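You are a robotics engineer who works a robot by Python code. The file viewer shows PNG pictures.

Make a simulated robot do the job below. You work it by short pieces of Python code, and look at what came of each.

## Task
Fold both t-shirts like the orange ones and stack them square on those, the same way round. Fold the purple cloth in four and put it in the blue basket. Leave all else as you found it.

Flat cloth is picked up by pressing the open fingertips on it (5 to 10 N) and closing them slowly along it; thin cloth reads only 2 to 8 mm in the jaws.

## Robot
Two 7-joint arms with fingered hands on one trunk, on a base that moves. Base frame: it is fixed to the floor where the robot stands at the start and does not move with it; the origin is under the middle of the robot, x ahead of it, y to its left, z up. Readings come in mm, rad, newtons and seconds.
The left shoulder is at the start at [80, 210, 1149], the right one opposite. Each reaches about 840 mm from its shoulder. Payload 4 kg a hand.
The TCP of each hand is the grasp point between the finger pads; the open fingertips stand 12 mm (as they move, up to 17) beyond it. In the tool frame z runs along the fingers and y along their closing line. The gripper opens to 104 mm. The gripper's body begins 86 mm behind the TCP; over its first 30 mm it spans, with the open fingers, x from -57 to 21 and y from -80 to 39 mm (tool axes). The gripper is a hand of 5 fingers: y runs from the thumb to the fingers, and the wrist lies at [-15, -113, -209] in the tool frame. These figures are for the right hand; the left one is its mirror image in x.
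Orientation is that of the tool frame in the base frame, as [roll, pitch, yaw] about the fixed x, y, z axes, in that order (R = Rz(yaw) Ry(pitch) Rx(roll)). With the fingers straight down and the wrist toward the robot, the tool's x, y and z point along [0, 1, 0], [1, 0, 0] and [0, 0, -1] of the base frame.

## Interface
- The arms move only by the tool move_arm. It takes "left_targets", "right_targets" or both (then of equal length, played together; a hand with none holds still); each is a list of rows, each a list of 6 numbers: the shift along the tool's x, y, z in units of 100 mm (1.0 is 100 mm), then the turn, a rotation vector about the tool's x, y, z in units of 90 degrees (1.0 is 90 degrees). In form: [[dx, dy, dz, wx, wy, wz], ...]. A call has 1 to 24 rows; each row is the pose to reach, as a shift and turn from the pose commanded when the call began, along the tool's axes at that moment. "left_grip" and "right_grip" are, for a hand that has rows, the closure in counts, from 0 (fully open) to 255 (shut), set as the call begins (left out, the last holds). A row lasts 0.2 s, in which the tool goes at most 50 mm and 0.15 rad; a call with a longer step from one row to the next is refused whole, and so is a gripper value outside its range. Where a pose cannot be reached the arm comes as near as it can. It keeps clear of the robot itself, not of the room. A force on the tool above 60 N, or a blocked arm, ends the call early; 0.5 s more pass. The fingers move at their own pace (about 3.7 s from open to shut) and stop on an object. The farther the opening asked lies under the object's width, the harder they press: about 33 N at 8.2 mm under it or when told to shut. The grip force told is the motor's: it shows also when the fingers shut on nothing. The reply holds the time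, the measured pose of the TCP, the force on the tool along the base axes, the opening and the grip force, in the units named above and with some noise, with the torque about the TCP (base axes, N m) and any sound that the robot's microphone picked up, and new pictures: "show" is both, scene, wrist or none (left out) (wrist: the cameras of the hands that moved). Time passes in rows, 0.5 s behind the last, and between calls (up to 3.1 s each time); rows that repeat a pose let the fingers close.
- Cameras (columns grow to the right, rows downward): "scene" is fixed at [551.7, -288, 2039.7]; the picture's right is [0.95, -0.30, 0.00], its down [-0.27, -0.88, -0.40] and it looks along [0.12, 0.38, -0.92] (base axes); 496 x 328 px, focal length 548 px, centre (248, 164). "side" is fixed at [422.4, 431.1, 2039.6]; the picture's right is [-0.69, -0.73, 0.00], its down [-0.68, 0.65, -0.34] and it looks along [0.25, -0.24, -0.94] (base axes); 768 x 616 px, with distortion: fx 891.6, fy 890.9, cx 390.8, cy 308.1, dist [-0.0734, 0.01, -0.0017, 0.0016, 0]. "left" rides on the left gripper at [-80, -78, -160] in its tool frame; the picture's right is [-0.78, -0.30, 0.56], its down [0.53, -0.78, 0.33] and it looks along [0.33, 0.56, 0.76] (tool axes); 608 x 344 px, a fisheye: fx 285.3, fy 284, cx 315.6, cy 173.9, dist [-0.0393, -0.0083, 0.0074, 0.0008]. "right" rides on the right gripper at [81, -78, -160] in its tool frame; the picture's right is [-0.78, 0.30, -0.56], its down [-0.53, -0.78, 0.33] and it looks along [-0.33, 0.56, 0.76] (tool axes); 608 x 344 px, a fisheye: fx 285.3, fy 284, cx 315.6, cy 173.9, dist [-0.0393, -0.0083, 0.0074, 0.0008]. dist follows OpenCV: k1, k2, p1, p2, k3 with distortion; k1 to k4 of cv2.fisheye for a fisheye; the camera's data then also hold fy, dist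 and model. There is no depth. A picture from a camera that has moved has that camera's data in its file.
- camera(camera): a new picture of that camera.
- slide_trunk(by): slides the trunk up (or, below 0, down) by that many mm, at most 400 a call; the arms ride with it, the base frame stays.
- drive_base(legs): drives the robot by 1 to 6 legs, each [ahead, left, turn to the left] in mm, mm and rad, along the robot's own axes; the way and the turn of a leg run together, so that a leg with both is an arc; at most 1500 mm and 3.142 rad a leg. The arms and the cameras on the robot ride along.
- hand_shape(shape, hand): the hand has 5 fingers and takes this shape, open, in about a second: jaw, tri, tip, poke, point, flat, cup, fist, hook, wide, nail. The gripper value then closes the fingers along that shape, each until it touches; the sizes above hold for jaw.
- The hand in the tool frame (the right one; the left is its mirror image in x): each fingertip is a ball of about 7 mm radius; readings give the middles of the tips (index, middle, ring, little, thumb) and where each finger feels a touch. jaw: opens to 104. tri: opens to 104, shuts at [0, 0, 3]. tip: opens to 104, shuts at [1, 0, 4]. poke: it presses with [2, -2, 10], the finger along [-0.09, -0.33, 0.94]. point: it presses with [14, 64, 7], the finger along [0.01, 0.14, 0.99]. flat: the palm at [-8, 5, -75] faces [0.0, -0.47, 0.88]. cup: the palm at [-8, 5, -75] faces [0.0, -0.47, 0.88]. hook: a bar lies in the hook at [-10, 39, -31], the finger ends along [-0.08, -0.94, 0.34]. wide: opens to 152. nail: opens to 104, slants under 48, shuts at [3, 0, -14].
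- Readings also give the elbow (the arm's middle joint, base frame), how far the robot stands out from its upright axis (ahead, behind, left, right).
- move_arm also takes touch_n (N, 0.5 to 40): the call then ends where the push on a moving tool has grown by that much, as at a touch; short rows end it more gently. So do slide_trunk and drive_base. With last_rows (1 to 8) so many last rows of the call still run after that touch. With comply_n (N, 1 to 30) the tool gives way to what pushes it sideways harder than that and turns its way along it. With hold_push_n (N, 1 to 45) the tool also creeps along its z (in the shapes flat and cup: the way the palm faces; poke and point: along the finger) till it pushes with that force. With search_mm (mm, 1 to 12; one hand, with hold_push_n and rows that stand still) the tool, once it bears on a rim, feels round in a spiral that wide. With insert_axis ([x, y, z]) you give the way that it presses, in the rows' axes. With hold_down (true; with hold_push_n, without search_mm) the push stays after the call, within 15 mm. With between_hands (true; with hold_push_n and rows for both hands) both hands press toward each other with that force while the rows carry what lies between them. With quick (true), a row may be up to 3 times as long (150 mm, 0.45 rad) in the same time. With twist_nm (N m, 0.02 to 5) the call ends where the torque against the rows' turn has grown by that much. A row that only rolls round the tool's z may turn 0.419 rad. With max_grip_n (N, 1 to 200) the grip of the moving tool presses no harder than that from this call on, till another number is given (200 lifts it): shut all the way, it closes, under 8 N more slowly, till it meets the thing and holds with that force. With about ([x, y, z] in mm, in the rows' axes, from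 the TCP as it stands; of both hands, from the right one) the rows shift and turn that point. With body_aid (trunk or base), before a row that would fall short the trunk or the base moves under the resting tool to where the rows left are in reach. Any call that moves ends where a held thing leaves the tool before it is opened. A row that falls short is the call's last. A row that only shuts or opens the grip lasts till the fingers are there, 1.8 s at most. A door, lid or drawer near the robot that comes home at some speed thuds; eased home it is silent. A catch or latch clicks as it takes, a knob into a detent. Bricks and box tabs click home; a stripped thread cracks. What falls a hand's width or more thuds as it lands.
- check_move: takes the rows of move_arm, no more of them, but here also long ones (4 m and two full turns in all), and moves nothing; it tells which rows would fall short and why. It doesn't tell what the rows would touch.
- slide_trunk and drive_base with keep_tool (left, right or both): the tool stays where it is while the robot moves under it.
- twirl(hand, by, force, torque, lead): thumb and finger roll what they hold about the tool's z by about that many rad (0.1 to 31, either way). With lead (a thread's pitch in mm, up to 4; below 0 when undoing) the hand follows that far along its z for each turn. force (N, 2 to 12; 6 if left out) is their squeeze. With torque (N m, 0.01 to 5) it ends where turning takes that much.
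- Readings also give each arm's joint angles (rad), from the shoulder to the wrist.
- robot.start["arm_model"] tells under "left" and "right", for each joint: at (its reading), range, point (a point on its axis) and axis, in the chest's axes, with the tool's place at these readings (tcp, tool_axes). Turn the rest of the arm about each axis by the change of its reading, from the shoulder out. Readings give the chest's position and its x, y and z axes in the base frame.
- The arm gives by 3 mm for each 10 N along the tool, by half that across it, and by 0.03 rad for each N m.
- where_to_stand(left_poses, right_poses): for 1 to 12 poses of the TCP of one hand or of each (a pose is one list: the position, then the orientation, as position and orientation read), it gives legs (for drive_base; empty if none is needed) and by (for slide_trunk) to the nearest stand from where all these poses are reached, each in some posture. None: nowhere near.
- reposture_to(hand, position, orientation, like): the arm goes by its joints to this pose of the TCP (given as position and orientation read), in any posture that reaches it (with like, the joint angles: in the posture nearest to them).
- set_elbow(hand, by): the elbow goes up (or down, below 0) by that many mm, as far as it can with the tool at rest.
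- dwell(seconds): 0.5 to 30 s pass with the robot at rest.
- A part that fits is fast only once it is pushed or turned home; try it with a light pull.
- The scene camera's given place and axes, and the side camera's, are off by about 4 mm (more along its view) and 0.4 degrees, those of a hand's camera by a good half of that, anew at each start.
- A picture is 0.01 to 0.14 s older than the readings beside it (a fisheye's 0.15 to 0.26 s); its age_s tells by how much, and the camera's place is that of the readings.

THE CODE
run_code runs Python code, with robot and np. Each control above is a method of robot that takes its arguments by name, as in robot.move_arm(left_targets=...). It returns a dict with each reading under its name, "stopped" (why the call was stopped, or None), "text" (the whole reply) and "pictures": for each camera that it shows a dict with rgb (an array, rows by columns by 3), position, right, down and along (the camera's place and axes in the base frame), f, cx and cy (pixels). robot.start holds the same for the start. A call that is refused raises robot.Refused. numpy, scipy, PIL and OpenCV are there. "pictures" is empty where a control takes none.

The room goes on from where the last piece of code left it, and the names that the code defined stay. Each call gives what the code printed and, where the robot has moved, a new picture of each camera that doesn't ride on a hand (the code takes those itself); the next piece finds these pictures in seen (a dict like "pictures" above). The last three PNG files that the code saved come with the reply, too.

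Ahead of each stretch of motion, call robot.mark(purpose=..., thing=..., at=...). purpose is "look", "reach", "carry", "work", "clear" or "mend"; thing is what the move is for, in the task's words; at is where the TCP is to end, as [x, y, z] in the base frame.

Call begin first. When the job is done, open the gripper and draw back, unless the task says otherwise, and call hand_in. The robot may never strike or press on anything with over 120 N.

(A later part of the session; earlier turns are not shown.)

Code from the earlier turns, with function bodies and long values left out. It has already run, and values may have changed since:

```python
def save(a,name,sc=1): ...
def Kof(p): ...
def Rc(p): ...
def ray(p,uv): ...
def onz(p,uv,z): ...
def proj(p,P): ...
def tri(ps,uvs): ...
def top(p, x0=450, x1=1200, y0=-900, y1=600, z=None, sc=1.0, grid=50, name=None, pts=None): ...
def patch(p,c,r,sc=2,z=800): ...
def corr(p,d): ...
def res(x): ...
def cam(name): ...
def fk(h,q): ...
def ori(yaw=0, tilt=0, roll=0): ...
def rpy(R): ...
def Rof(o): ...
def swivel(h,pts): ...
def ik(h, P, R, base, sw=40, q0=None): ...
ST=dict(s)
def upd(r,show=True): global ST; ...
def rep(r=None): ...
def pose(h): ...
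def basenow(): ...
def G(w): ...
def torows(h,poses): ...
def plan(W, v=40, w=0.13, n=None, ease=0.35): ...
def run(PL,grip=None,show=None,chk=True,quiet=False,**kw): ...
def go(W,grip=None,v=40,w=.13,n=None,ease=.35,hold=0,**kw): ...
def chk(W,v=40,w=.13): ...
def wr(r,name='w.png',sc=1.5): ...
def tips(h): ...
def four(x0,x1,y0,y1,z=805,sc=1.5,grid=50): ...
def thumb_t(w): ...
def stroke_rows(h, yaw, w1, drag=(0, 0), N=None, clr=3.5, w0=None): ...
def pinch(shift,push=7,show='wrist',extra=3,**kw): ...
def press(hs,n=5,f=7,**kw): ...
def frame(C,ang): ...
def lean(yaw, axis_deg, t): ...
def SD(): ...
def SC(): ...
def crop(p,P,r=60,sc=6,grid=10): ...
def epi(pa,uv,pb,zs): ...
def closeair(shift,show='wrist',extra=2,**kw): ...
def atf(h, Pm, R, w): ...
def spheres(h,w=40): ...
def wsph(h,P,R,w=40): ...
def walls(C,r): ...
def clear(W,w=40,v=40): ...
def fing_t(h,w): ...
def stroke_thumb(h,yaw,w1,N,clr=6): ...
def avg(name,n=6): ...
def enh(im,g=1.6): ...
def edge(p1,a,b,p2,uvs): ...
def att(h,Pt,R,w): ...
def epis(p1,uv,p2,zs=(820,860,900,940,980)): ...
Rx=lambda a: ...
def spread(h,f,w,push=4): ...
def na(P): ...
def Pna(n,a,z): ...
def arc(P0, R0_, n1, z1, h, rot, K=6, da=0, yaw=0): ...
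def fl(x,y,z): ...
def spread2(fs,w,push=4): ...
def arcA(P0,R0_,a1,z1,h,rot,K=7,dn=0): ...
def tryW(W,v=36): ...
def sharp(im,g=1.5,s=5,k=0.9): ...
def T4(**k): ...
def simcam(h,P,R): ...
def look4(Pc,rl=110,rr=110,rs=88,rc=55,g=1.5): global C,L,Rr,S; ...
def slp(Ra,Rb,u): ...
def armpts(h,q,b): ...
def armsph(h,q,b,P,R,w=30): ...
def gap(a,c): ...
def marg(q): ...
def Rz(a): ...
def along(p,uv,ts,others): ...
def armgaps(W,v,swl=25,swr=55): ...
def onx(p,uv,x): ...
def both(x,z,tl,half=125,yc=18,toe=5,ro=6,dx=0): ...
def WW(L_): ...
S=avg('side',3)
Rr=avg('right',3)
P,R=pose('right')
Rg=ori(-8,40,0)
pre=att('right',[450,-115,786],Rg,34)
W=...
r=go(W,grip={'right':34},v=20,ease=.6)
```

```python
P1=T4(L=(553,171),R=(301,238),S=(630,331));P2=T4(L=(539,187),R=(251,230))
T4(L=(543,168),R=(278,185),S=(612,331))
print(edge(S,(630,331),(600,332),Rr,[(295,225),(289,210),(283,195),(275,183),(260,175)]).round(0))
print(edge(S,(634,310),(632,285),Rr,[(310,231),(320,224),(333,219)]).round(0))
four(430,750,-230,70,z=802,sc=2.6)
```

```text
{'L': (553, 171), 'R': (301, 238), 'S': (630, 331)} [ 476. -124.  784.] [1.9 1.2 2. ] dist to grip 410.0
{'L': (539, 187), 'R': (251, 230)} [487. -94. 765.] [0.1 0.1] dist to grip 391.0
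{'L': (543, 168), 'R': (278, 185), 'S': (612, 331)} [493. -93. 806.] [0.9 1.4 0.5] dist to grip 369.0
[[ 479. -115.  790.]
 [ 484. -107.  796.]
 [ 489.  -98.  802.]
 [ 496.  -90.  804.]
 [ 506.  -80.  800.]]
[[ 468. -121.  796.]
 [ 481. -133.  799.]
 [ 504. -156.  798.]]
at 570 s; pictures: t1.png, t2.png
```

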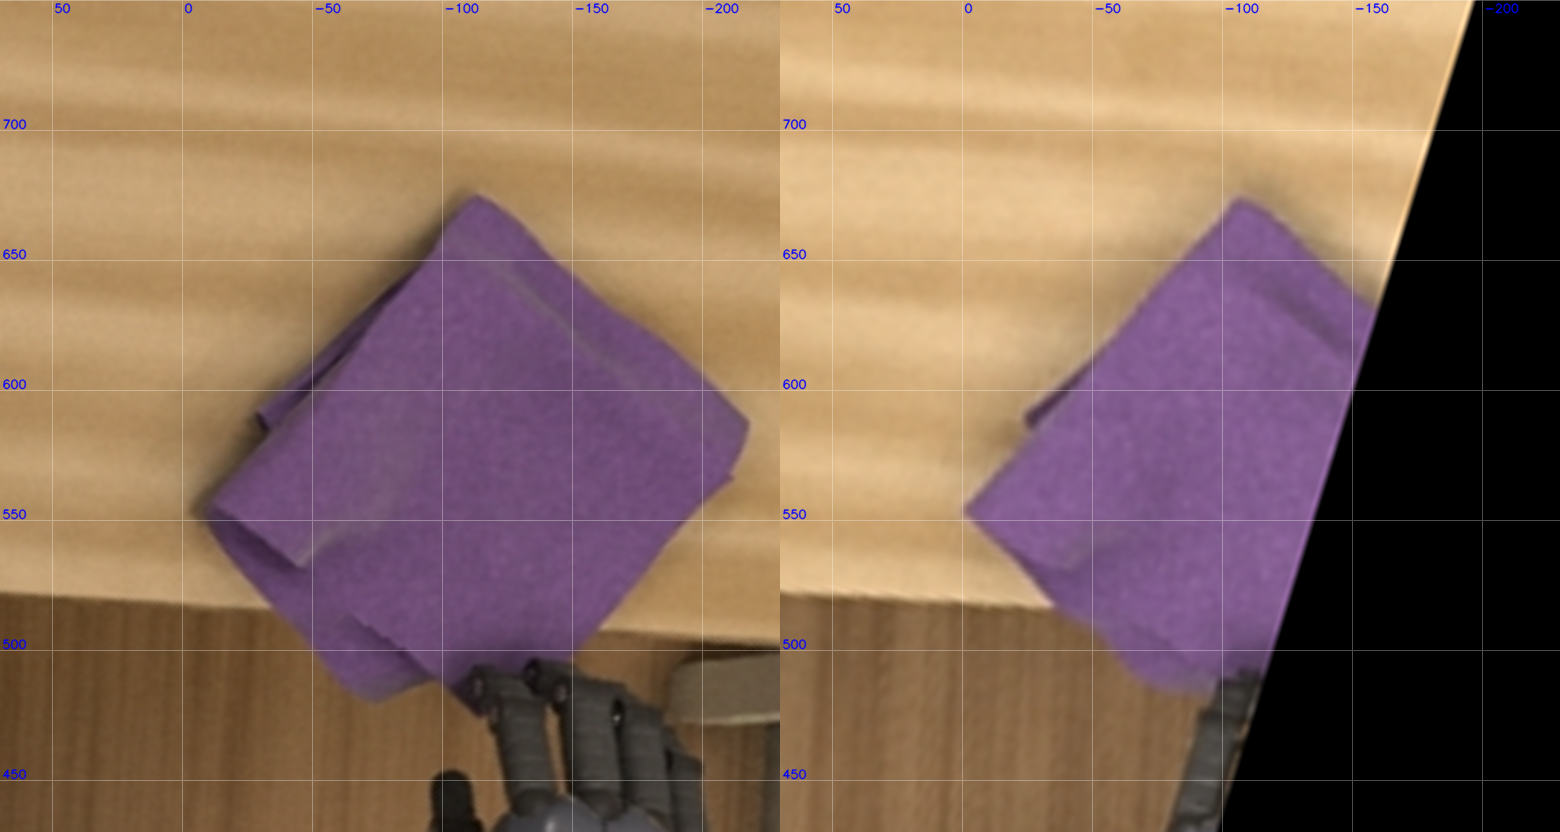

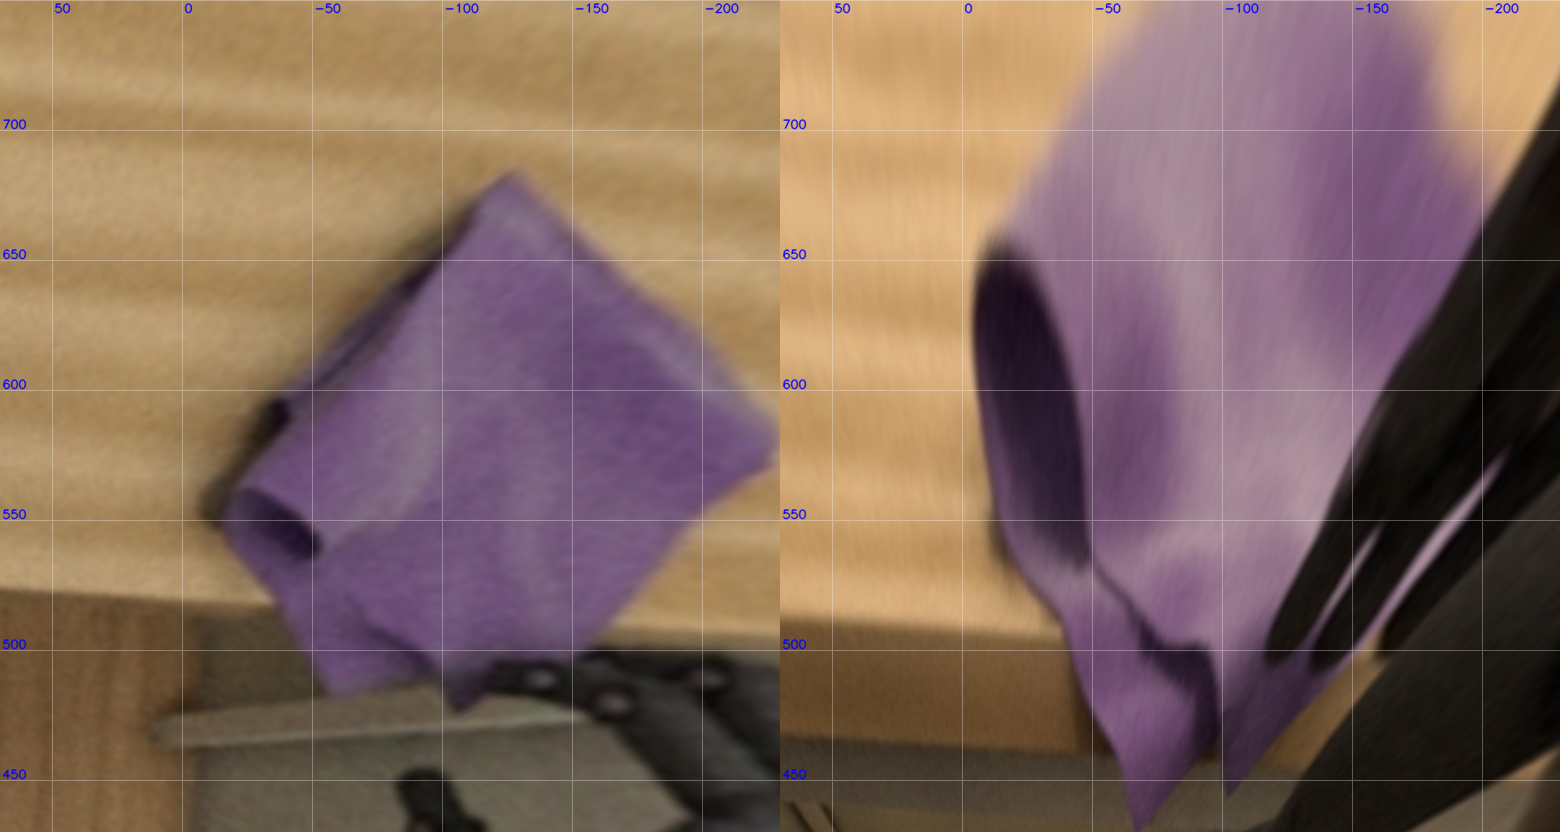

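```python
rows=[att('right',p,Rg,w) for p,w in (([449,-117,782],38),([450,-119,779],44),([452,-120,776],50),([456,-121,774],55),([463,-122,772],60),([471,-122,772],60),([479,-122,775],60),([484,-122,782],60),([486,-122,790],60),([486,-122,798],60))]
r=run({'right':rows},grip={'right':60})
look4([490,-115,800],45,70,50,40,1.5)
print(tips('right').round(0))
```

```text
t 572.3 stopped None base [48.3, 39.7, 0.002] chest [52.3, 38.6, 1178.0]
  l [559.4, 233.9, 965.2] F [0.0, 1.2, 0.0] w 23.4 g 0.1 el [245.0, 313.0, 908.0] q [0.49, 0.52, -0.16, 1.81, 0.84, -1.65, -0.18]
  r [512.7, -126.2, 823.8] F [-1.2, 0.5, -0.9] w 59.0 g 0.0 el [-7.0, -161.0, 911.0] q [0.13, -0.41, -0.32, 1.9, -1.21, -0.35, 1.13]
   {"right joints allow a turn about the tool's z of": [5.061, -1.396], 'stops so far': 1}
[[ 543. -125.  844.]
 [ 542. -141.  845.]
 [ 536. -157.  847.]
 [ 528. -172.  858.]
 [ 485. -122.  797.]]
at 573 s; pictures: scene, side, t1.png, t2.png
```

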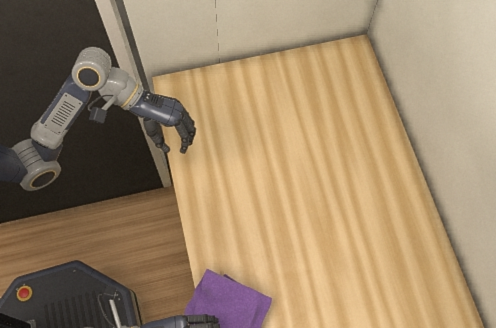

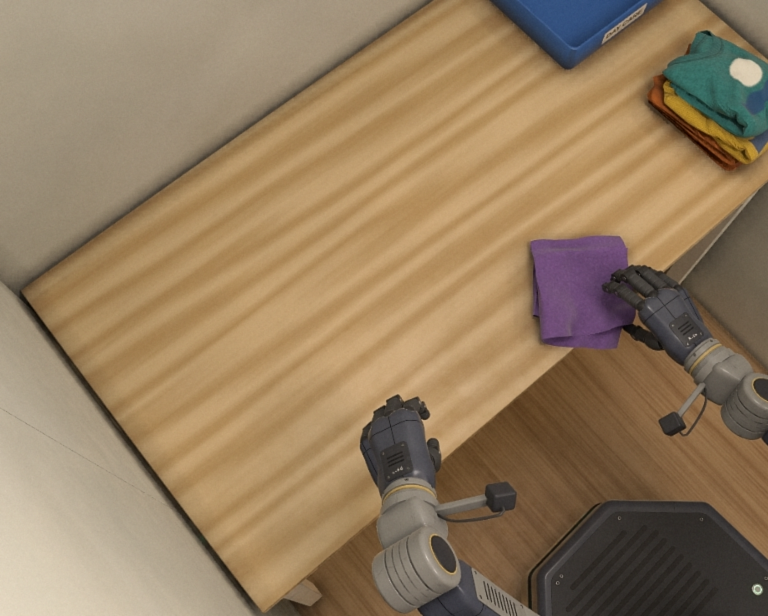

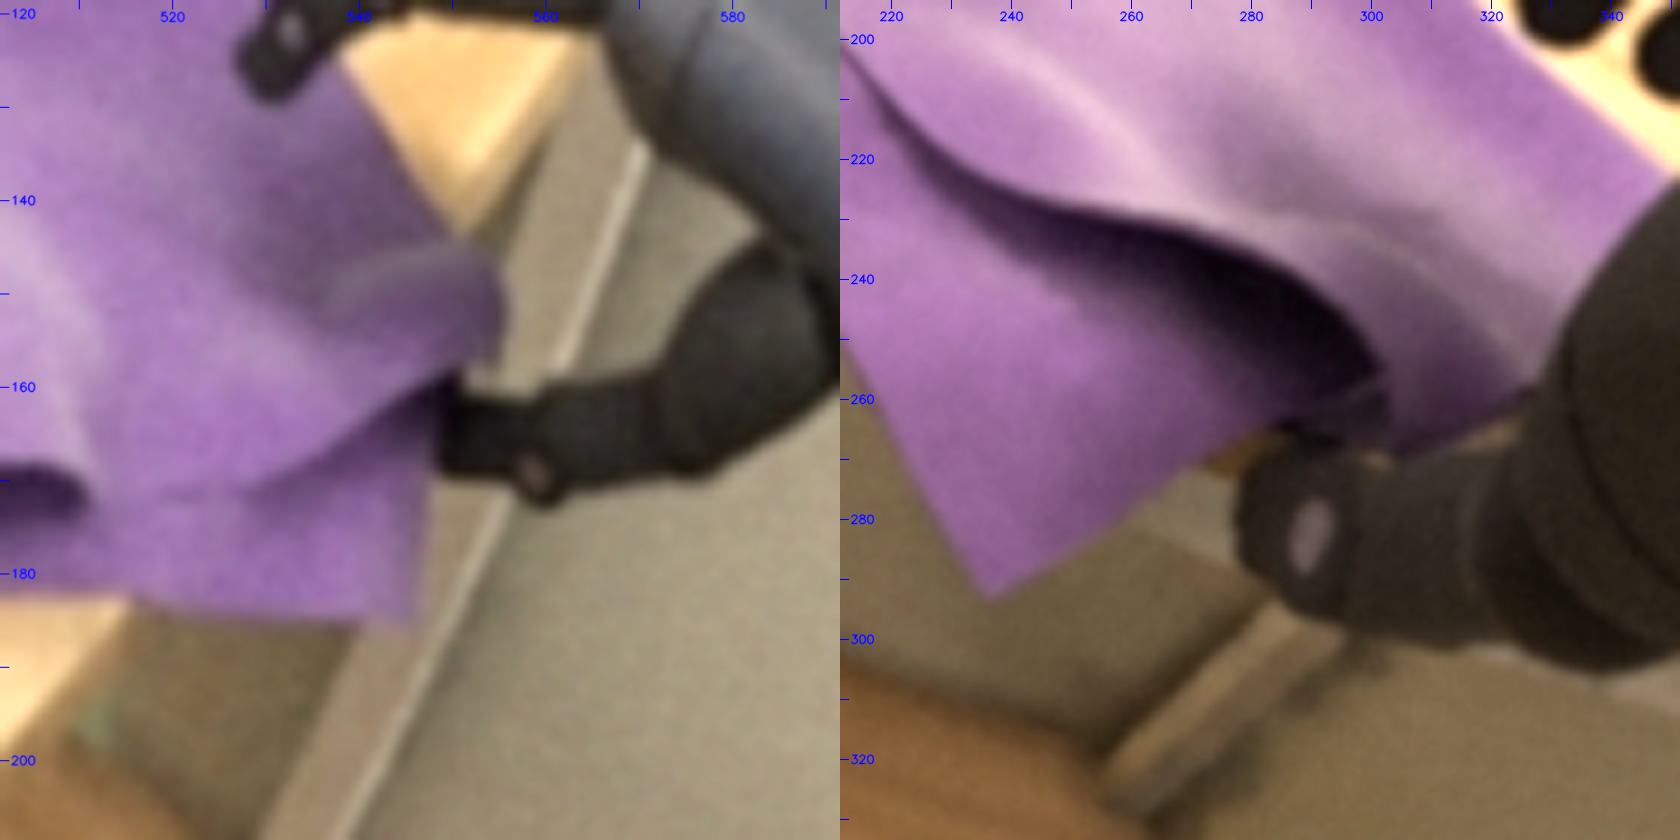

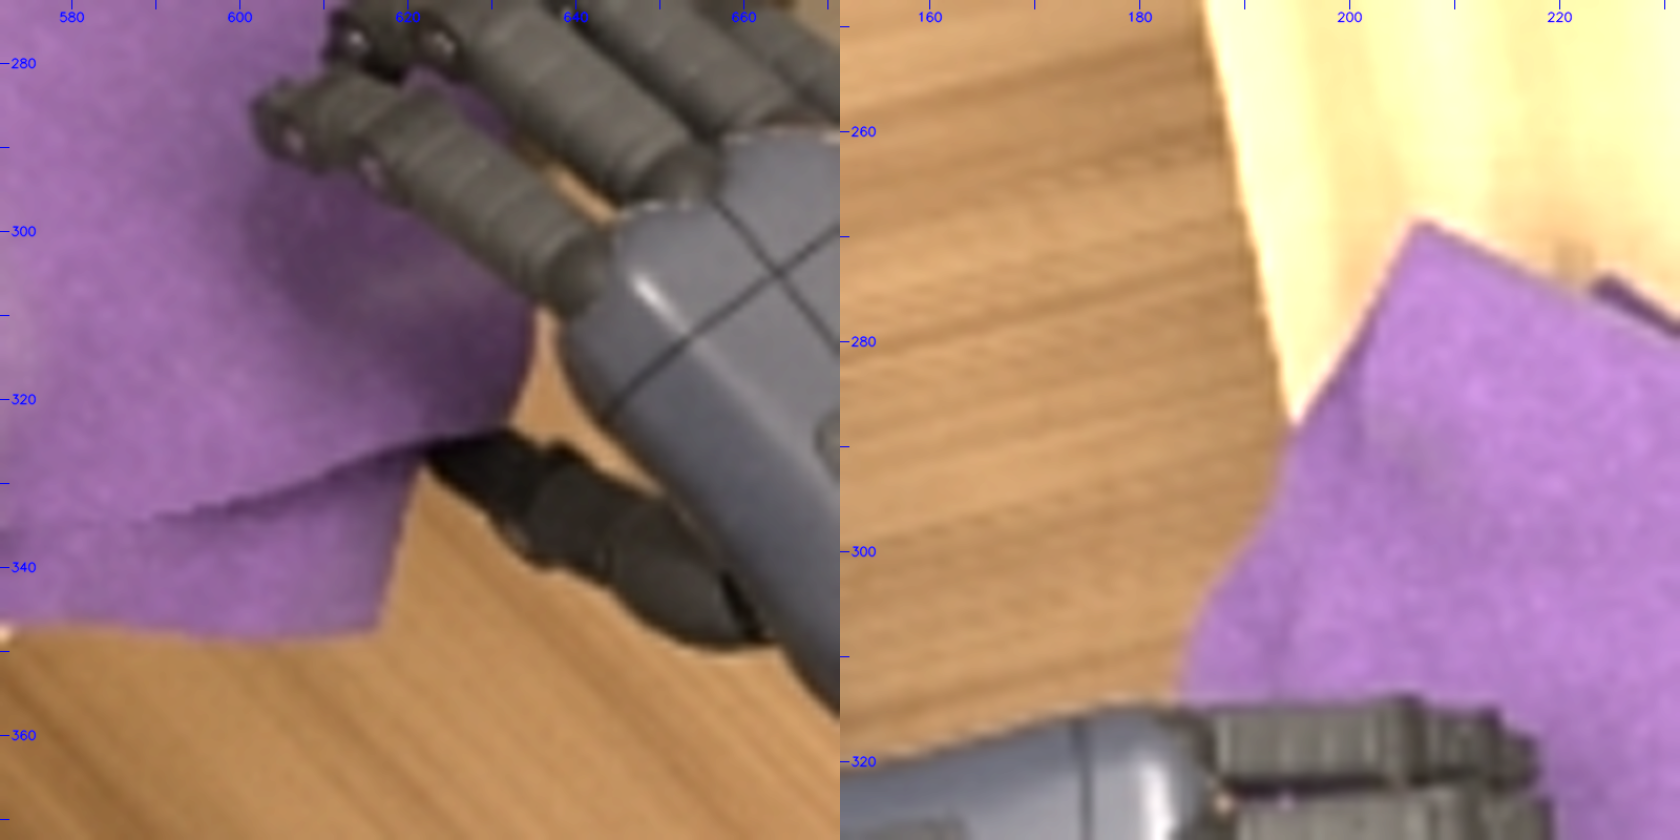

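```python
robot.mark(purpose='mend',thing='purple cloth, overhanging top corner',at=[520,-128,828])
rows=[att('right',p,Rg,w) for p,w in (([480,-122,797],64),([473,-122,794],70),([467,-122,787],74),([464,-123,777],74),([464,-123,767],74),([468,-124,761],74))]
r=run({'right':rows},grip={'right':74})
look4([490,-115,790],45,70,50,40,1.6)
print(tips('right').round(0))
```

```text
t 574.3 stopped None base [48.3, 39.7, 0.002] chest [52.4, 38.6, 1178.1]
  l [559.6, 233.9, 965.3] F [0.0, 1.2, 0.0] w 23.4 g 0.1 el [245.0, 313.0, 908.0] q [0.49, 0.52, -0.16, 1.81, 0.84, -1.65, -0.18]
  r [501.6, -128.6, 791.1] F [-0.4, -0.6, 0.6] w 76.3 g 0.0 el [-16.0, -154.0, 917.0] q [0.16, -0.45, -0.32, 1.81, -1.56, -0.29, 1.48]
   {"right joints allow a turn about the tool's z of": [2.269, -0.175], 'stops so far': 1}
[[ 539. -127.  816.]
 [ 536. -145.  816.]
 [ 531. -161.  819.]
 [ 521. -173.  827.]
 [ 469. -124.  760.]]
at 574 s; pictures: scene, side, t1.png, t2.png
```

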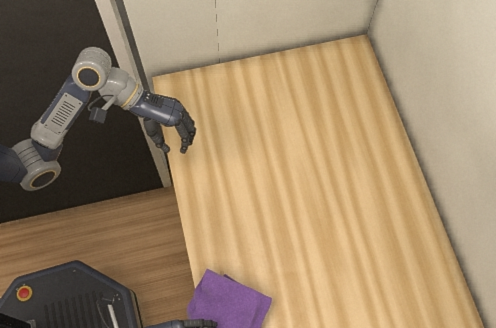

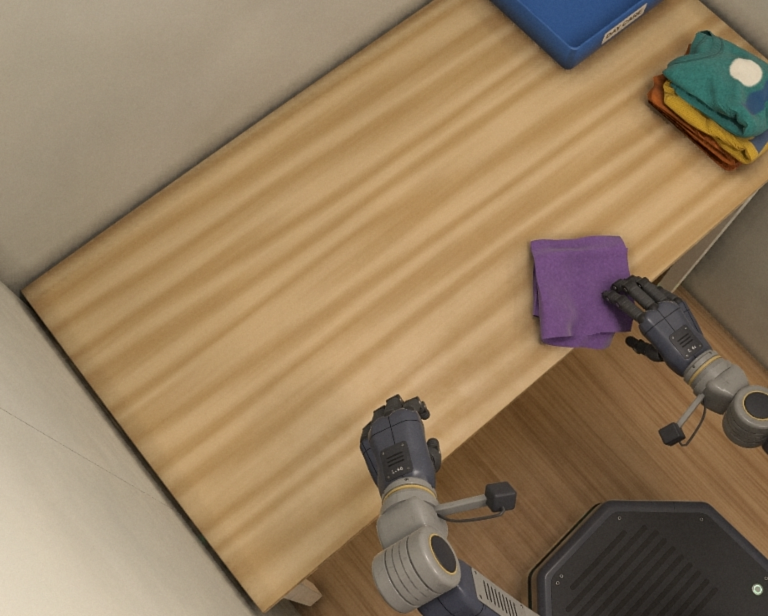

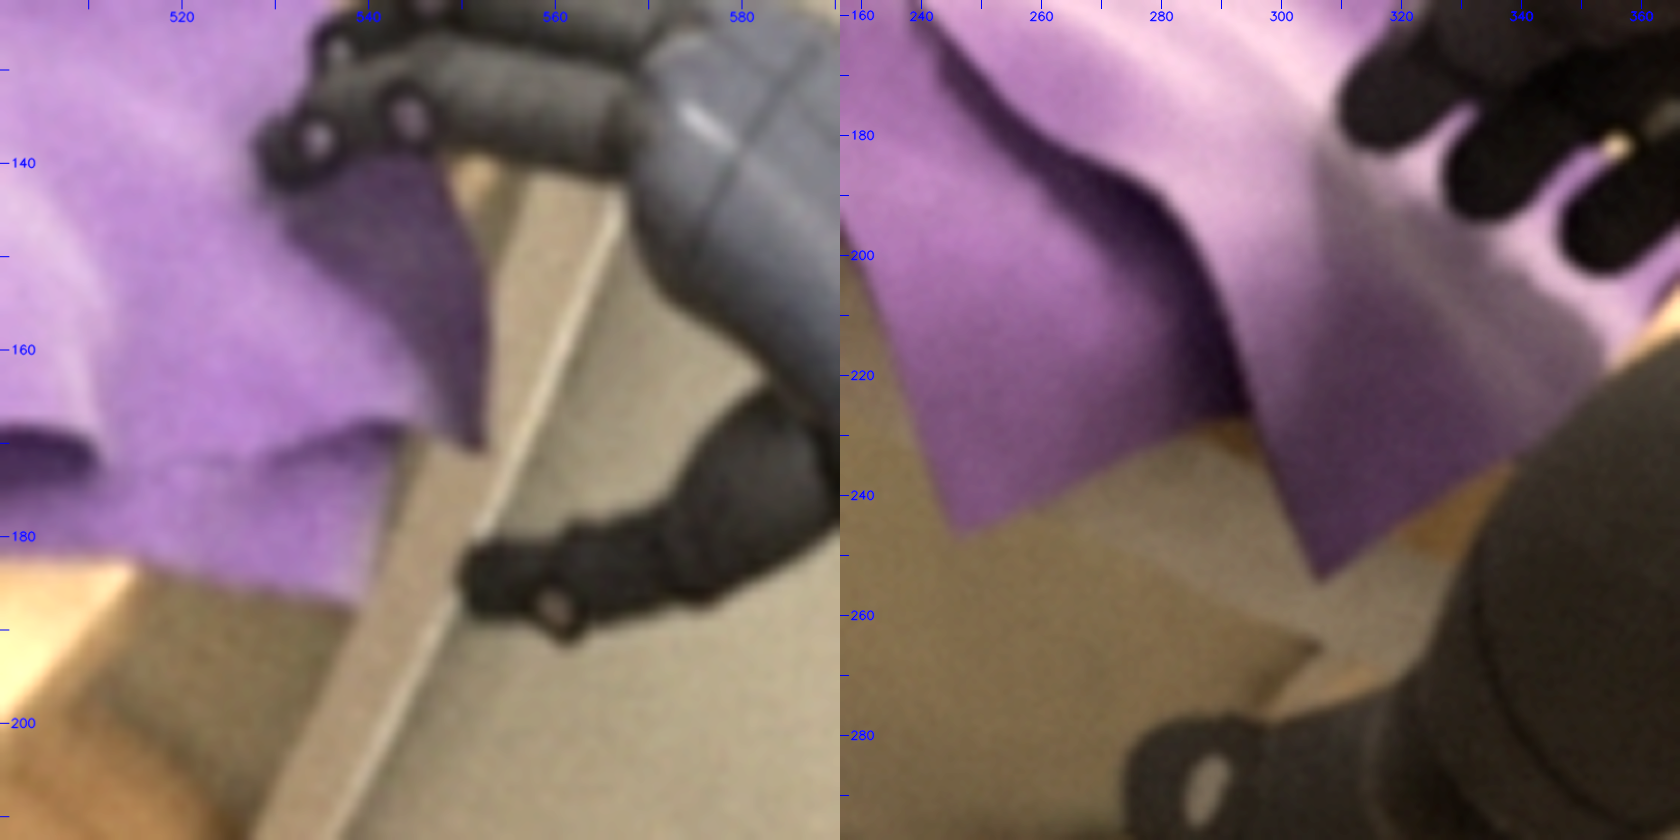

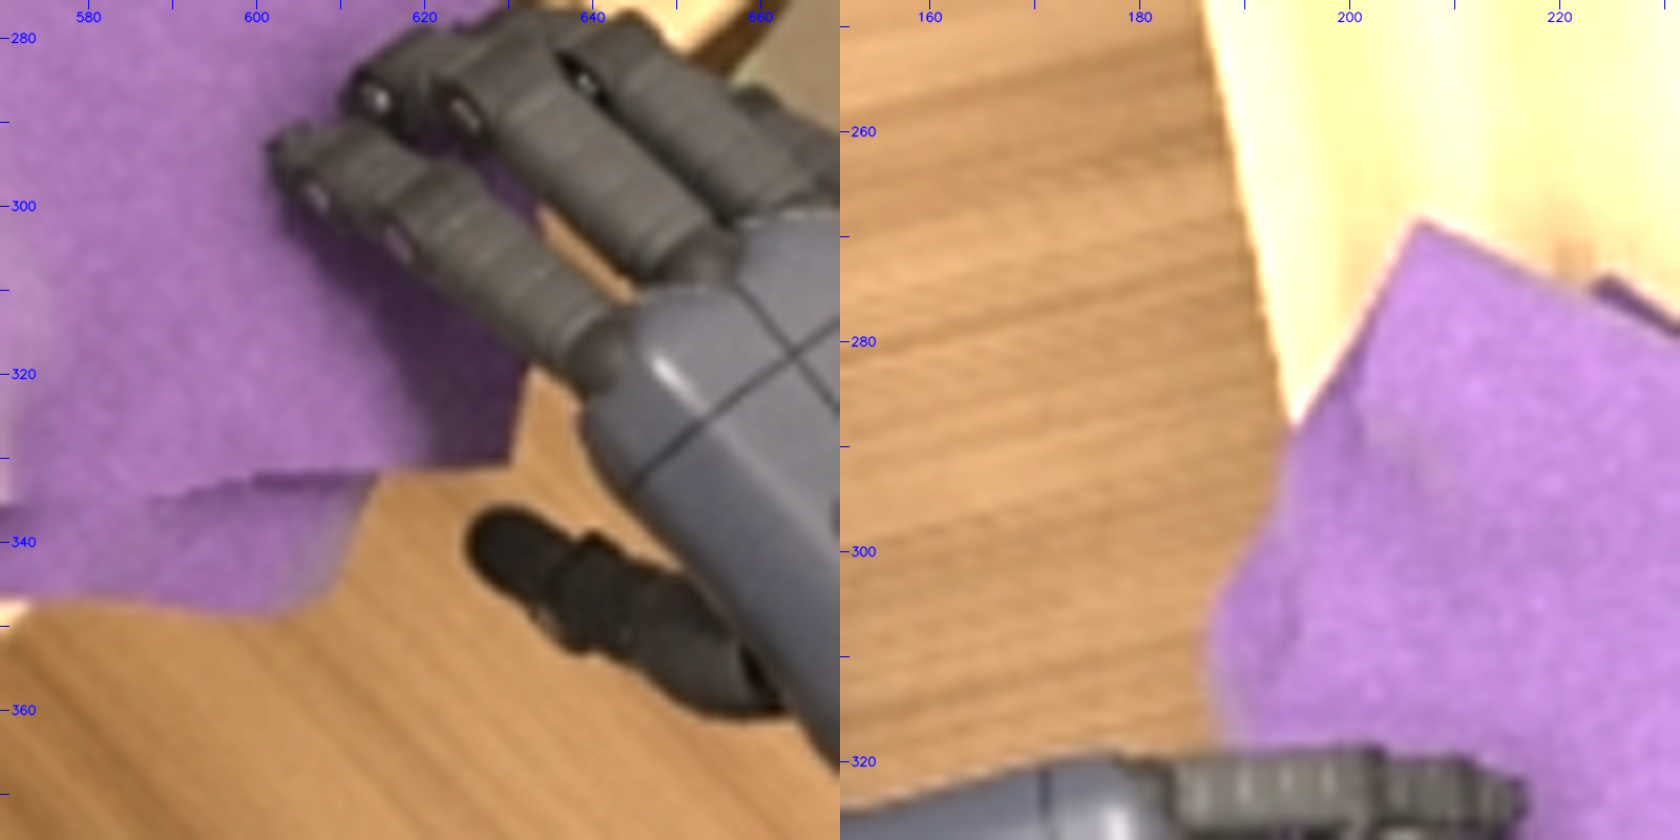

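```python
rows=[att('right',p,Rg,76) for p in ([478,-125,761],[488,-125,762],[493,-125,766],[493,-125,773],[491,-125,780],[488,-125,787],[486,-125,793],[485,-125,798])]
r=run({'right':rows})
look4([490,-115,800],45,70,50,40,1.6)
print(tips('right').round(0))
```

```text
t 576.4 stopped None base [48.3, 39.7, 0.002] chest [52.4, 38.6, 1178.0]
  l [559.5, 233.9, 965.3] F [0.1, 1.5, 0.0] w 23.4 g 0.0 el [245.0, 313.0, 908.0] q [0.49, 0.52, -0.16, 1.81, 0.84, -1.65, -0.18]
  r [517.8, -129.0, 828.8] F [1.1, 0.3, -1.2] w 76.3 g 0.0 el [-1.0, -163.0, 908.0] q [0.11, -0.39, -0.3, 1.91, -1.12, -0.36, 1.05]
   {"right joints allow a turn about the tool's z of": [5.061, -1.396], 'stops so far': 1}
[[ 555. -128.  854.]
 [ 552. -145.  854.]
 [ 547. -161.  857.]
 [ 537. -174.  864.]
 [ 485. -124.  798.]]
at 576 s; pictures: scene, side, t1.png, t2.png
```

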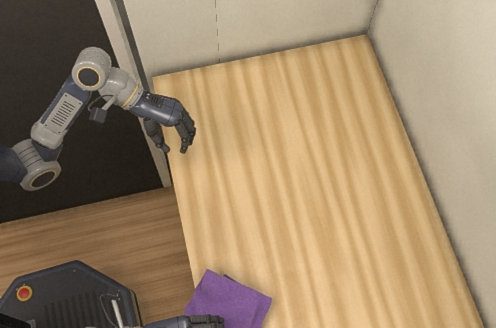

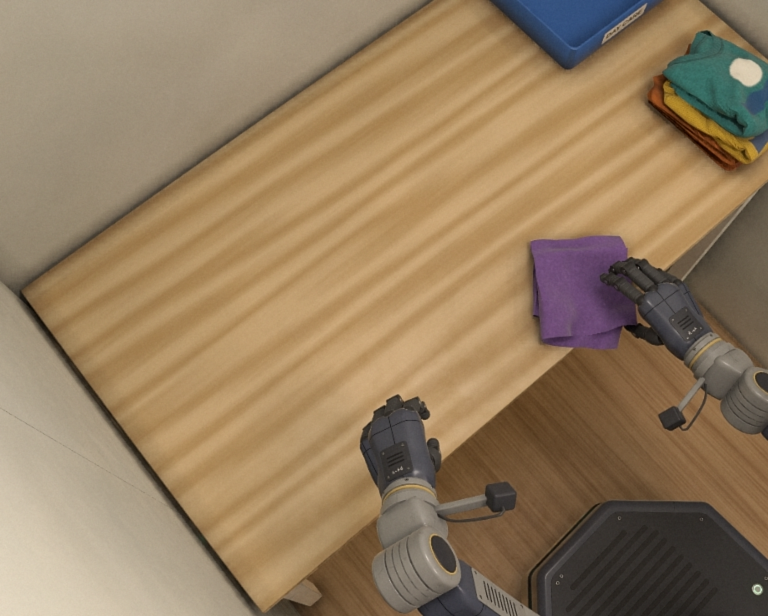

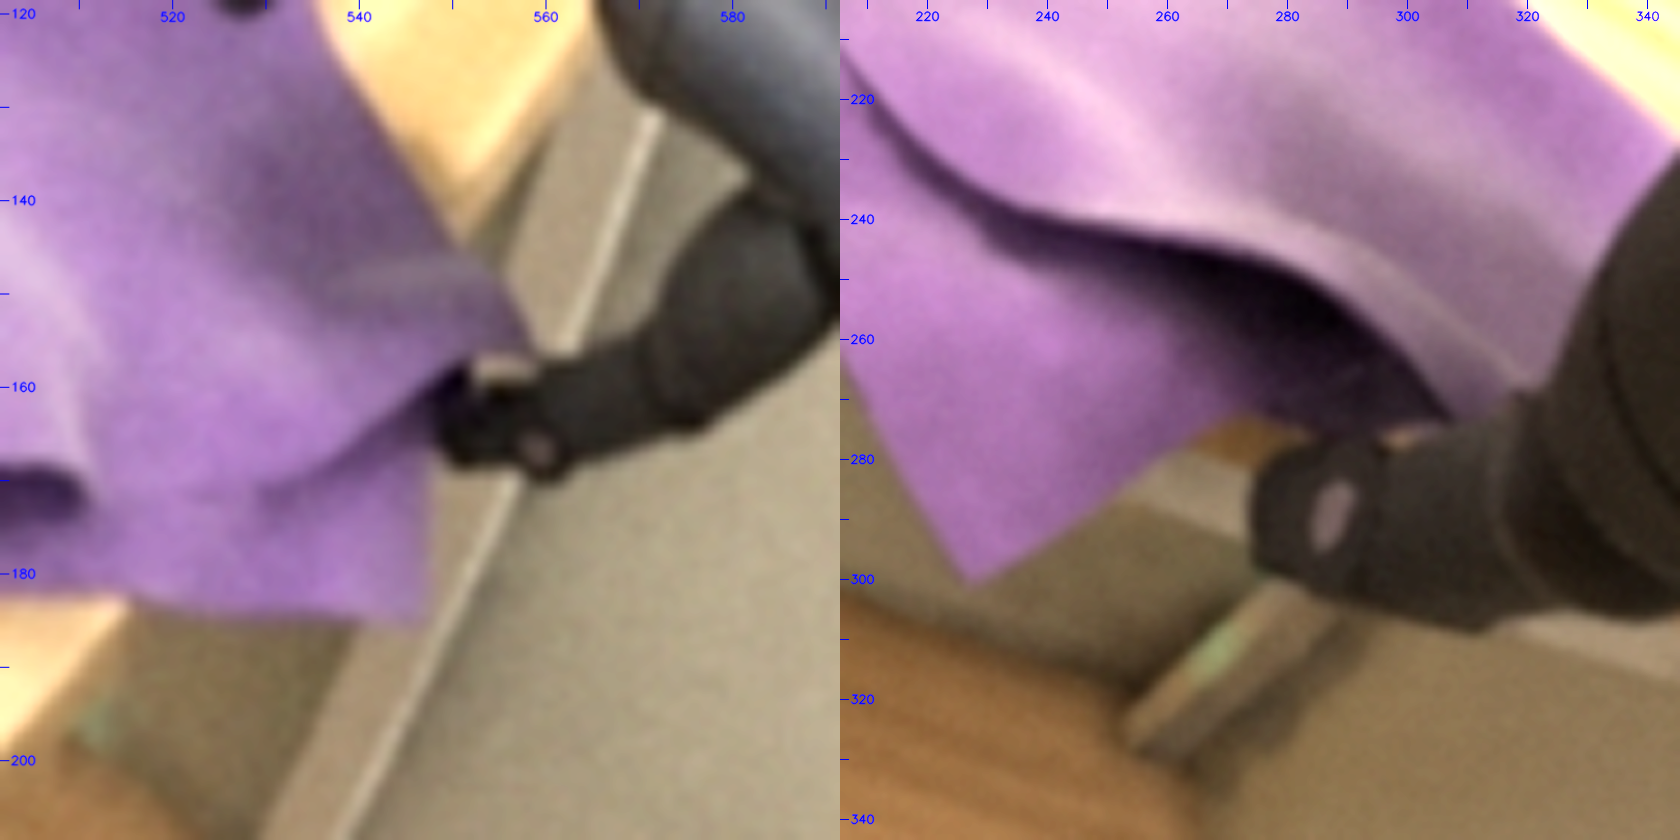

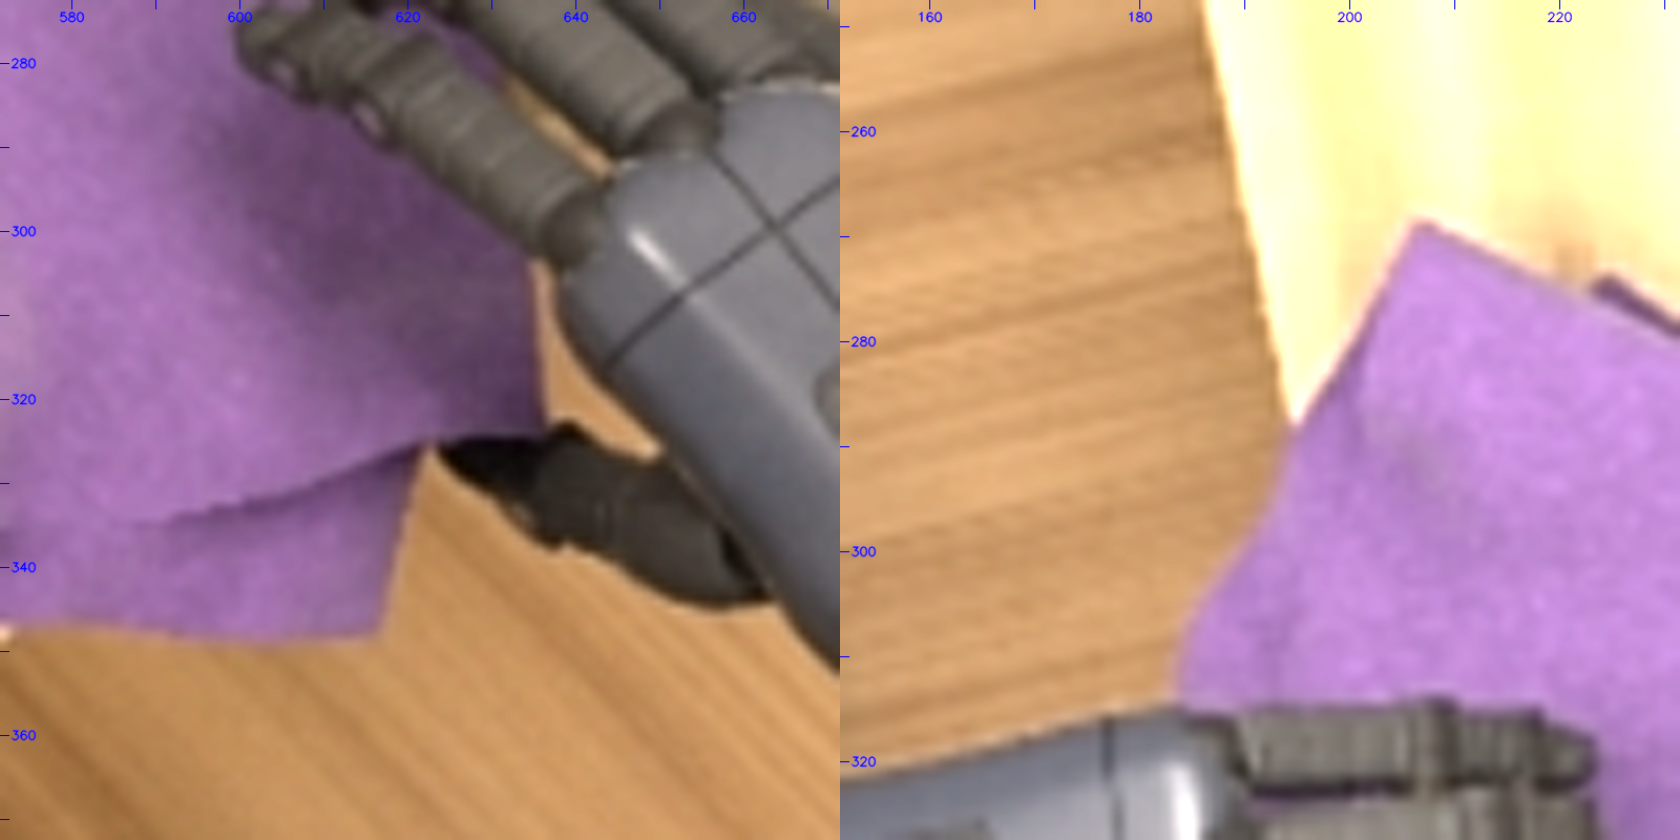

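```python
r=closeair({'right':-0.88},show=None,max_grip_n=16)
print(ST['right_fingertips'])
look4([490,-115,805],45,70,50,40,1.6)
print(tips('right').round(0))
```

```text
t 580.0 stopped None base [48.3, 39.7, 0.002] chest [52.2, 38.6, 1177.5]
  l [559.4, 234.0, 965.3] F [0.5, 1.5, 0.3] w 23.4 g 0.1 el [245.0, 314.0, 908.0] q [0.49, 0.52, -0.16, 1.81, 0.84, -1.65, -0.18]
  r [492.7, -126.5, 807.8] F [1.9, -1.7, 0.8] w 0.0 g 15.9 el [-27.0, -143.0, 924.0] q [0.22, -0.5, -0.36, 1.88, -1.46, -0.26, 1.35]
   {"right joints allow a turn about the tool's z of": [2.793, -1.396], 'stops so far': 1}
[[3.3, 1.8, 2.4], [-11.1, -0.3, 5.8], [-27.2, -1.0, -0.1], [-43.8, 39.3, -10.1], [-1.5, -12.0, 4.3]]
[[ 496. -124.  807.]
 [ 495. -138.  803.]
 [ 488. -153.  807.]
 [ 510. -173.  841.]
 [ 486. -127.  797.]]
at 580 s; pictures: scene, side, t1.png, t2.png
```

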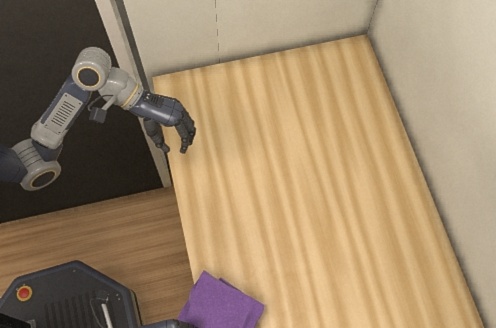

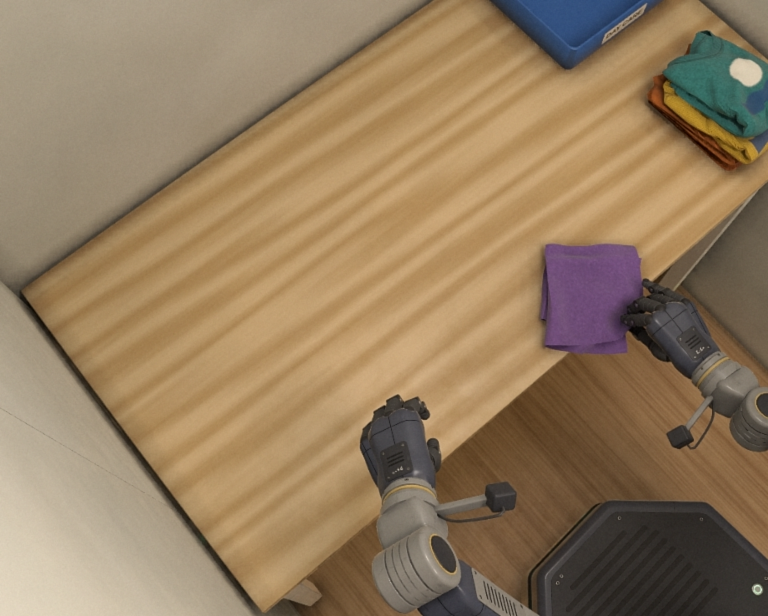

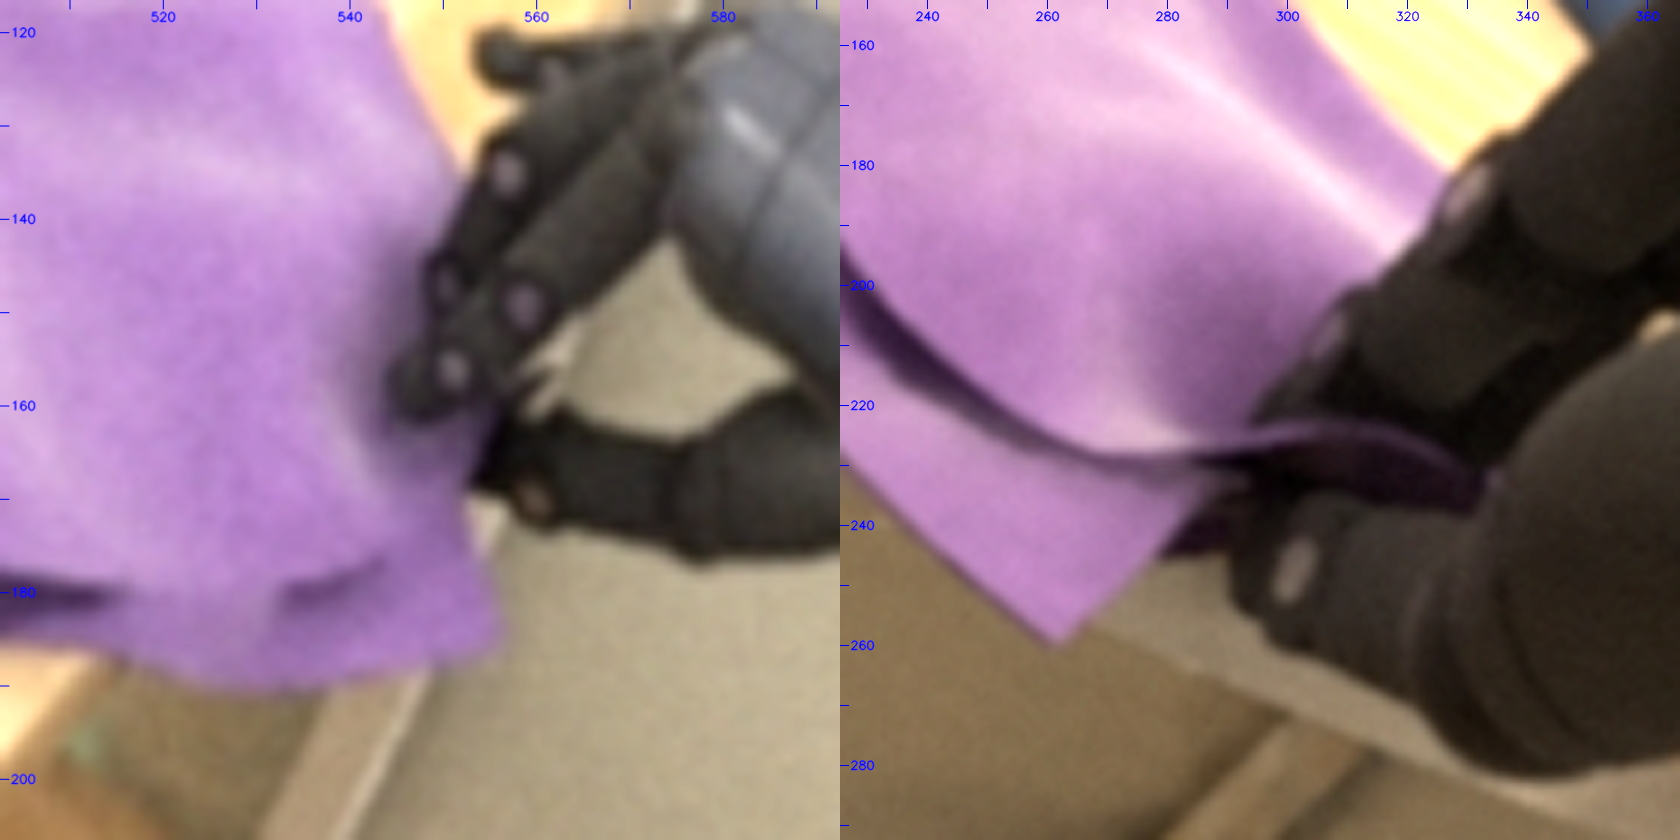

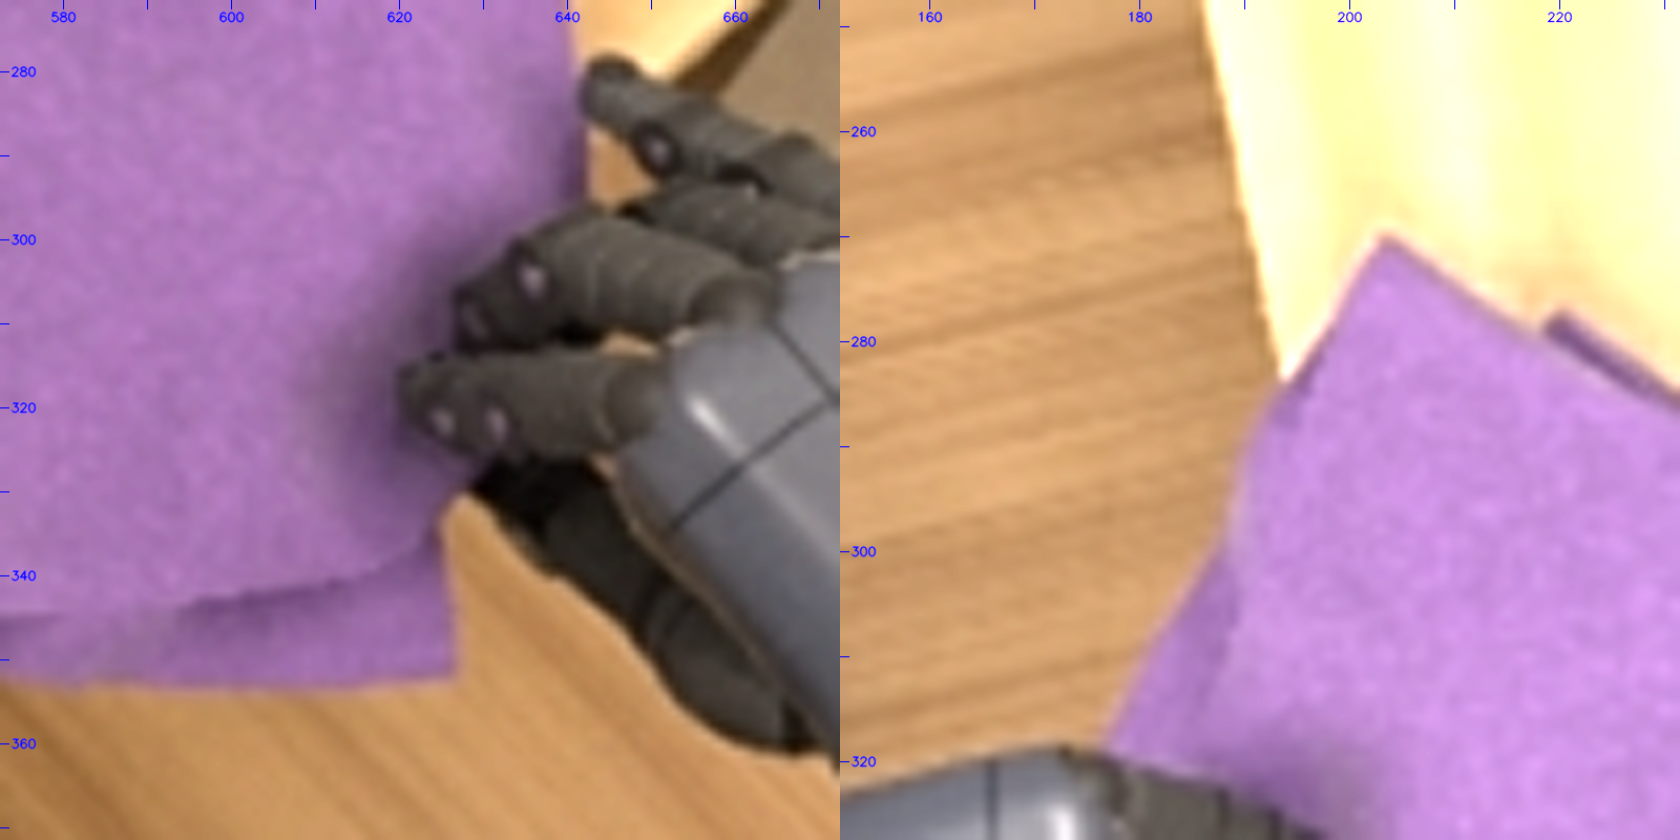

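```python
P,R=pose('right')
robot.mark(purpose='work',thing='purple cloth, open the top layer',at=[520,-128,870])
r=go({'right':[(P+[6,0,28],R),(P+[24,-2,58],ori(-2,34,0))]},v=12,ease=.6)
print(ST['right_fingertips'])
look4([510,-105,830],55,90,60,40,1.6)
```

```text
t 581.7 stopped None base [48.3, 39.7, 0.002] chest [52.6, 38.5, 1177.5]
  l [559.5, 233.9, 965.3] F [0.4, 1.4, 0.4] w 23.4 g 0.0 el [245.0, 314.0, 908.0] q [0.49, 0.52, -0.16, 1.81, 0.84, -1.65, -0.18]
  r [517.1, -128.3, 865.3] F [-0.2, -2.2, -0.3] w 0.0 g 15.6 el [19.0, -193.0, 900.0] q [-0.18, -0.32, -0.02, 2.08, -0.43, -0.56, 0.43]
   {"right joints allow a turn about the tool's z of": [1.745, -1.92], 'stops so far': 1}
[[2.1, 1.4, 3.1], [-12.6, 0.2, 4.1], [-26.4, -0.3, 0.5], [-44.3, 40.4, -11.8], [-1.5, -12.0, 4.3]]
at 582 s; pictures: scene, side, t1.png, t2.png
```

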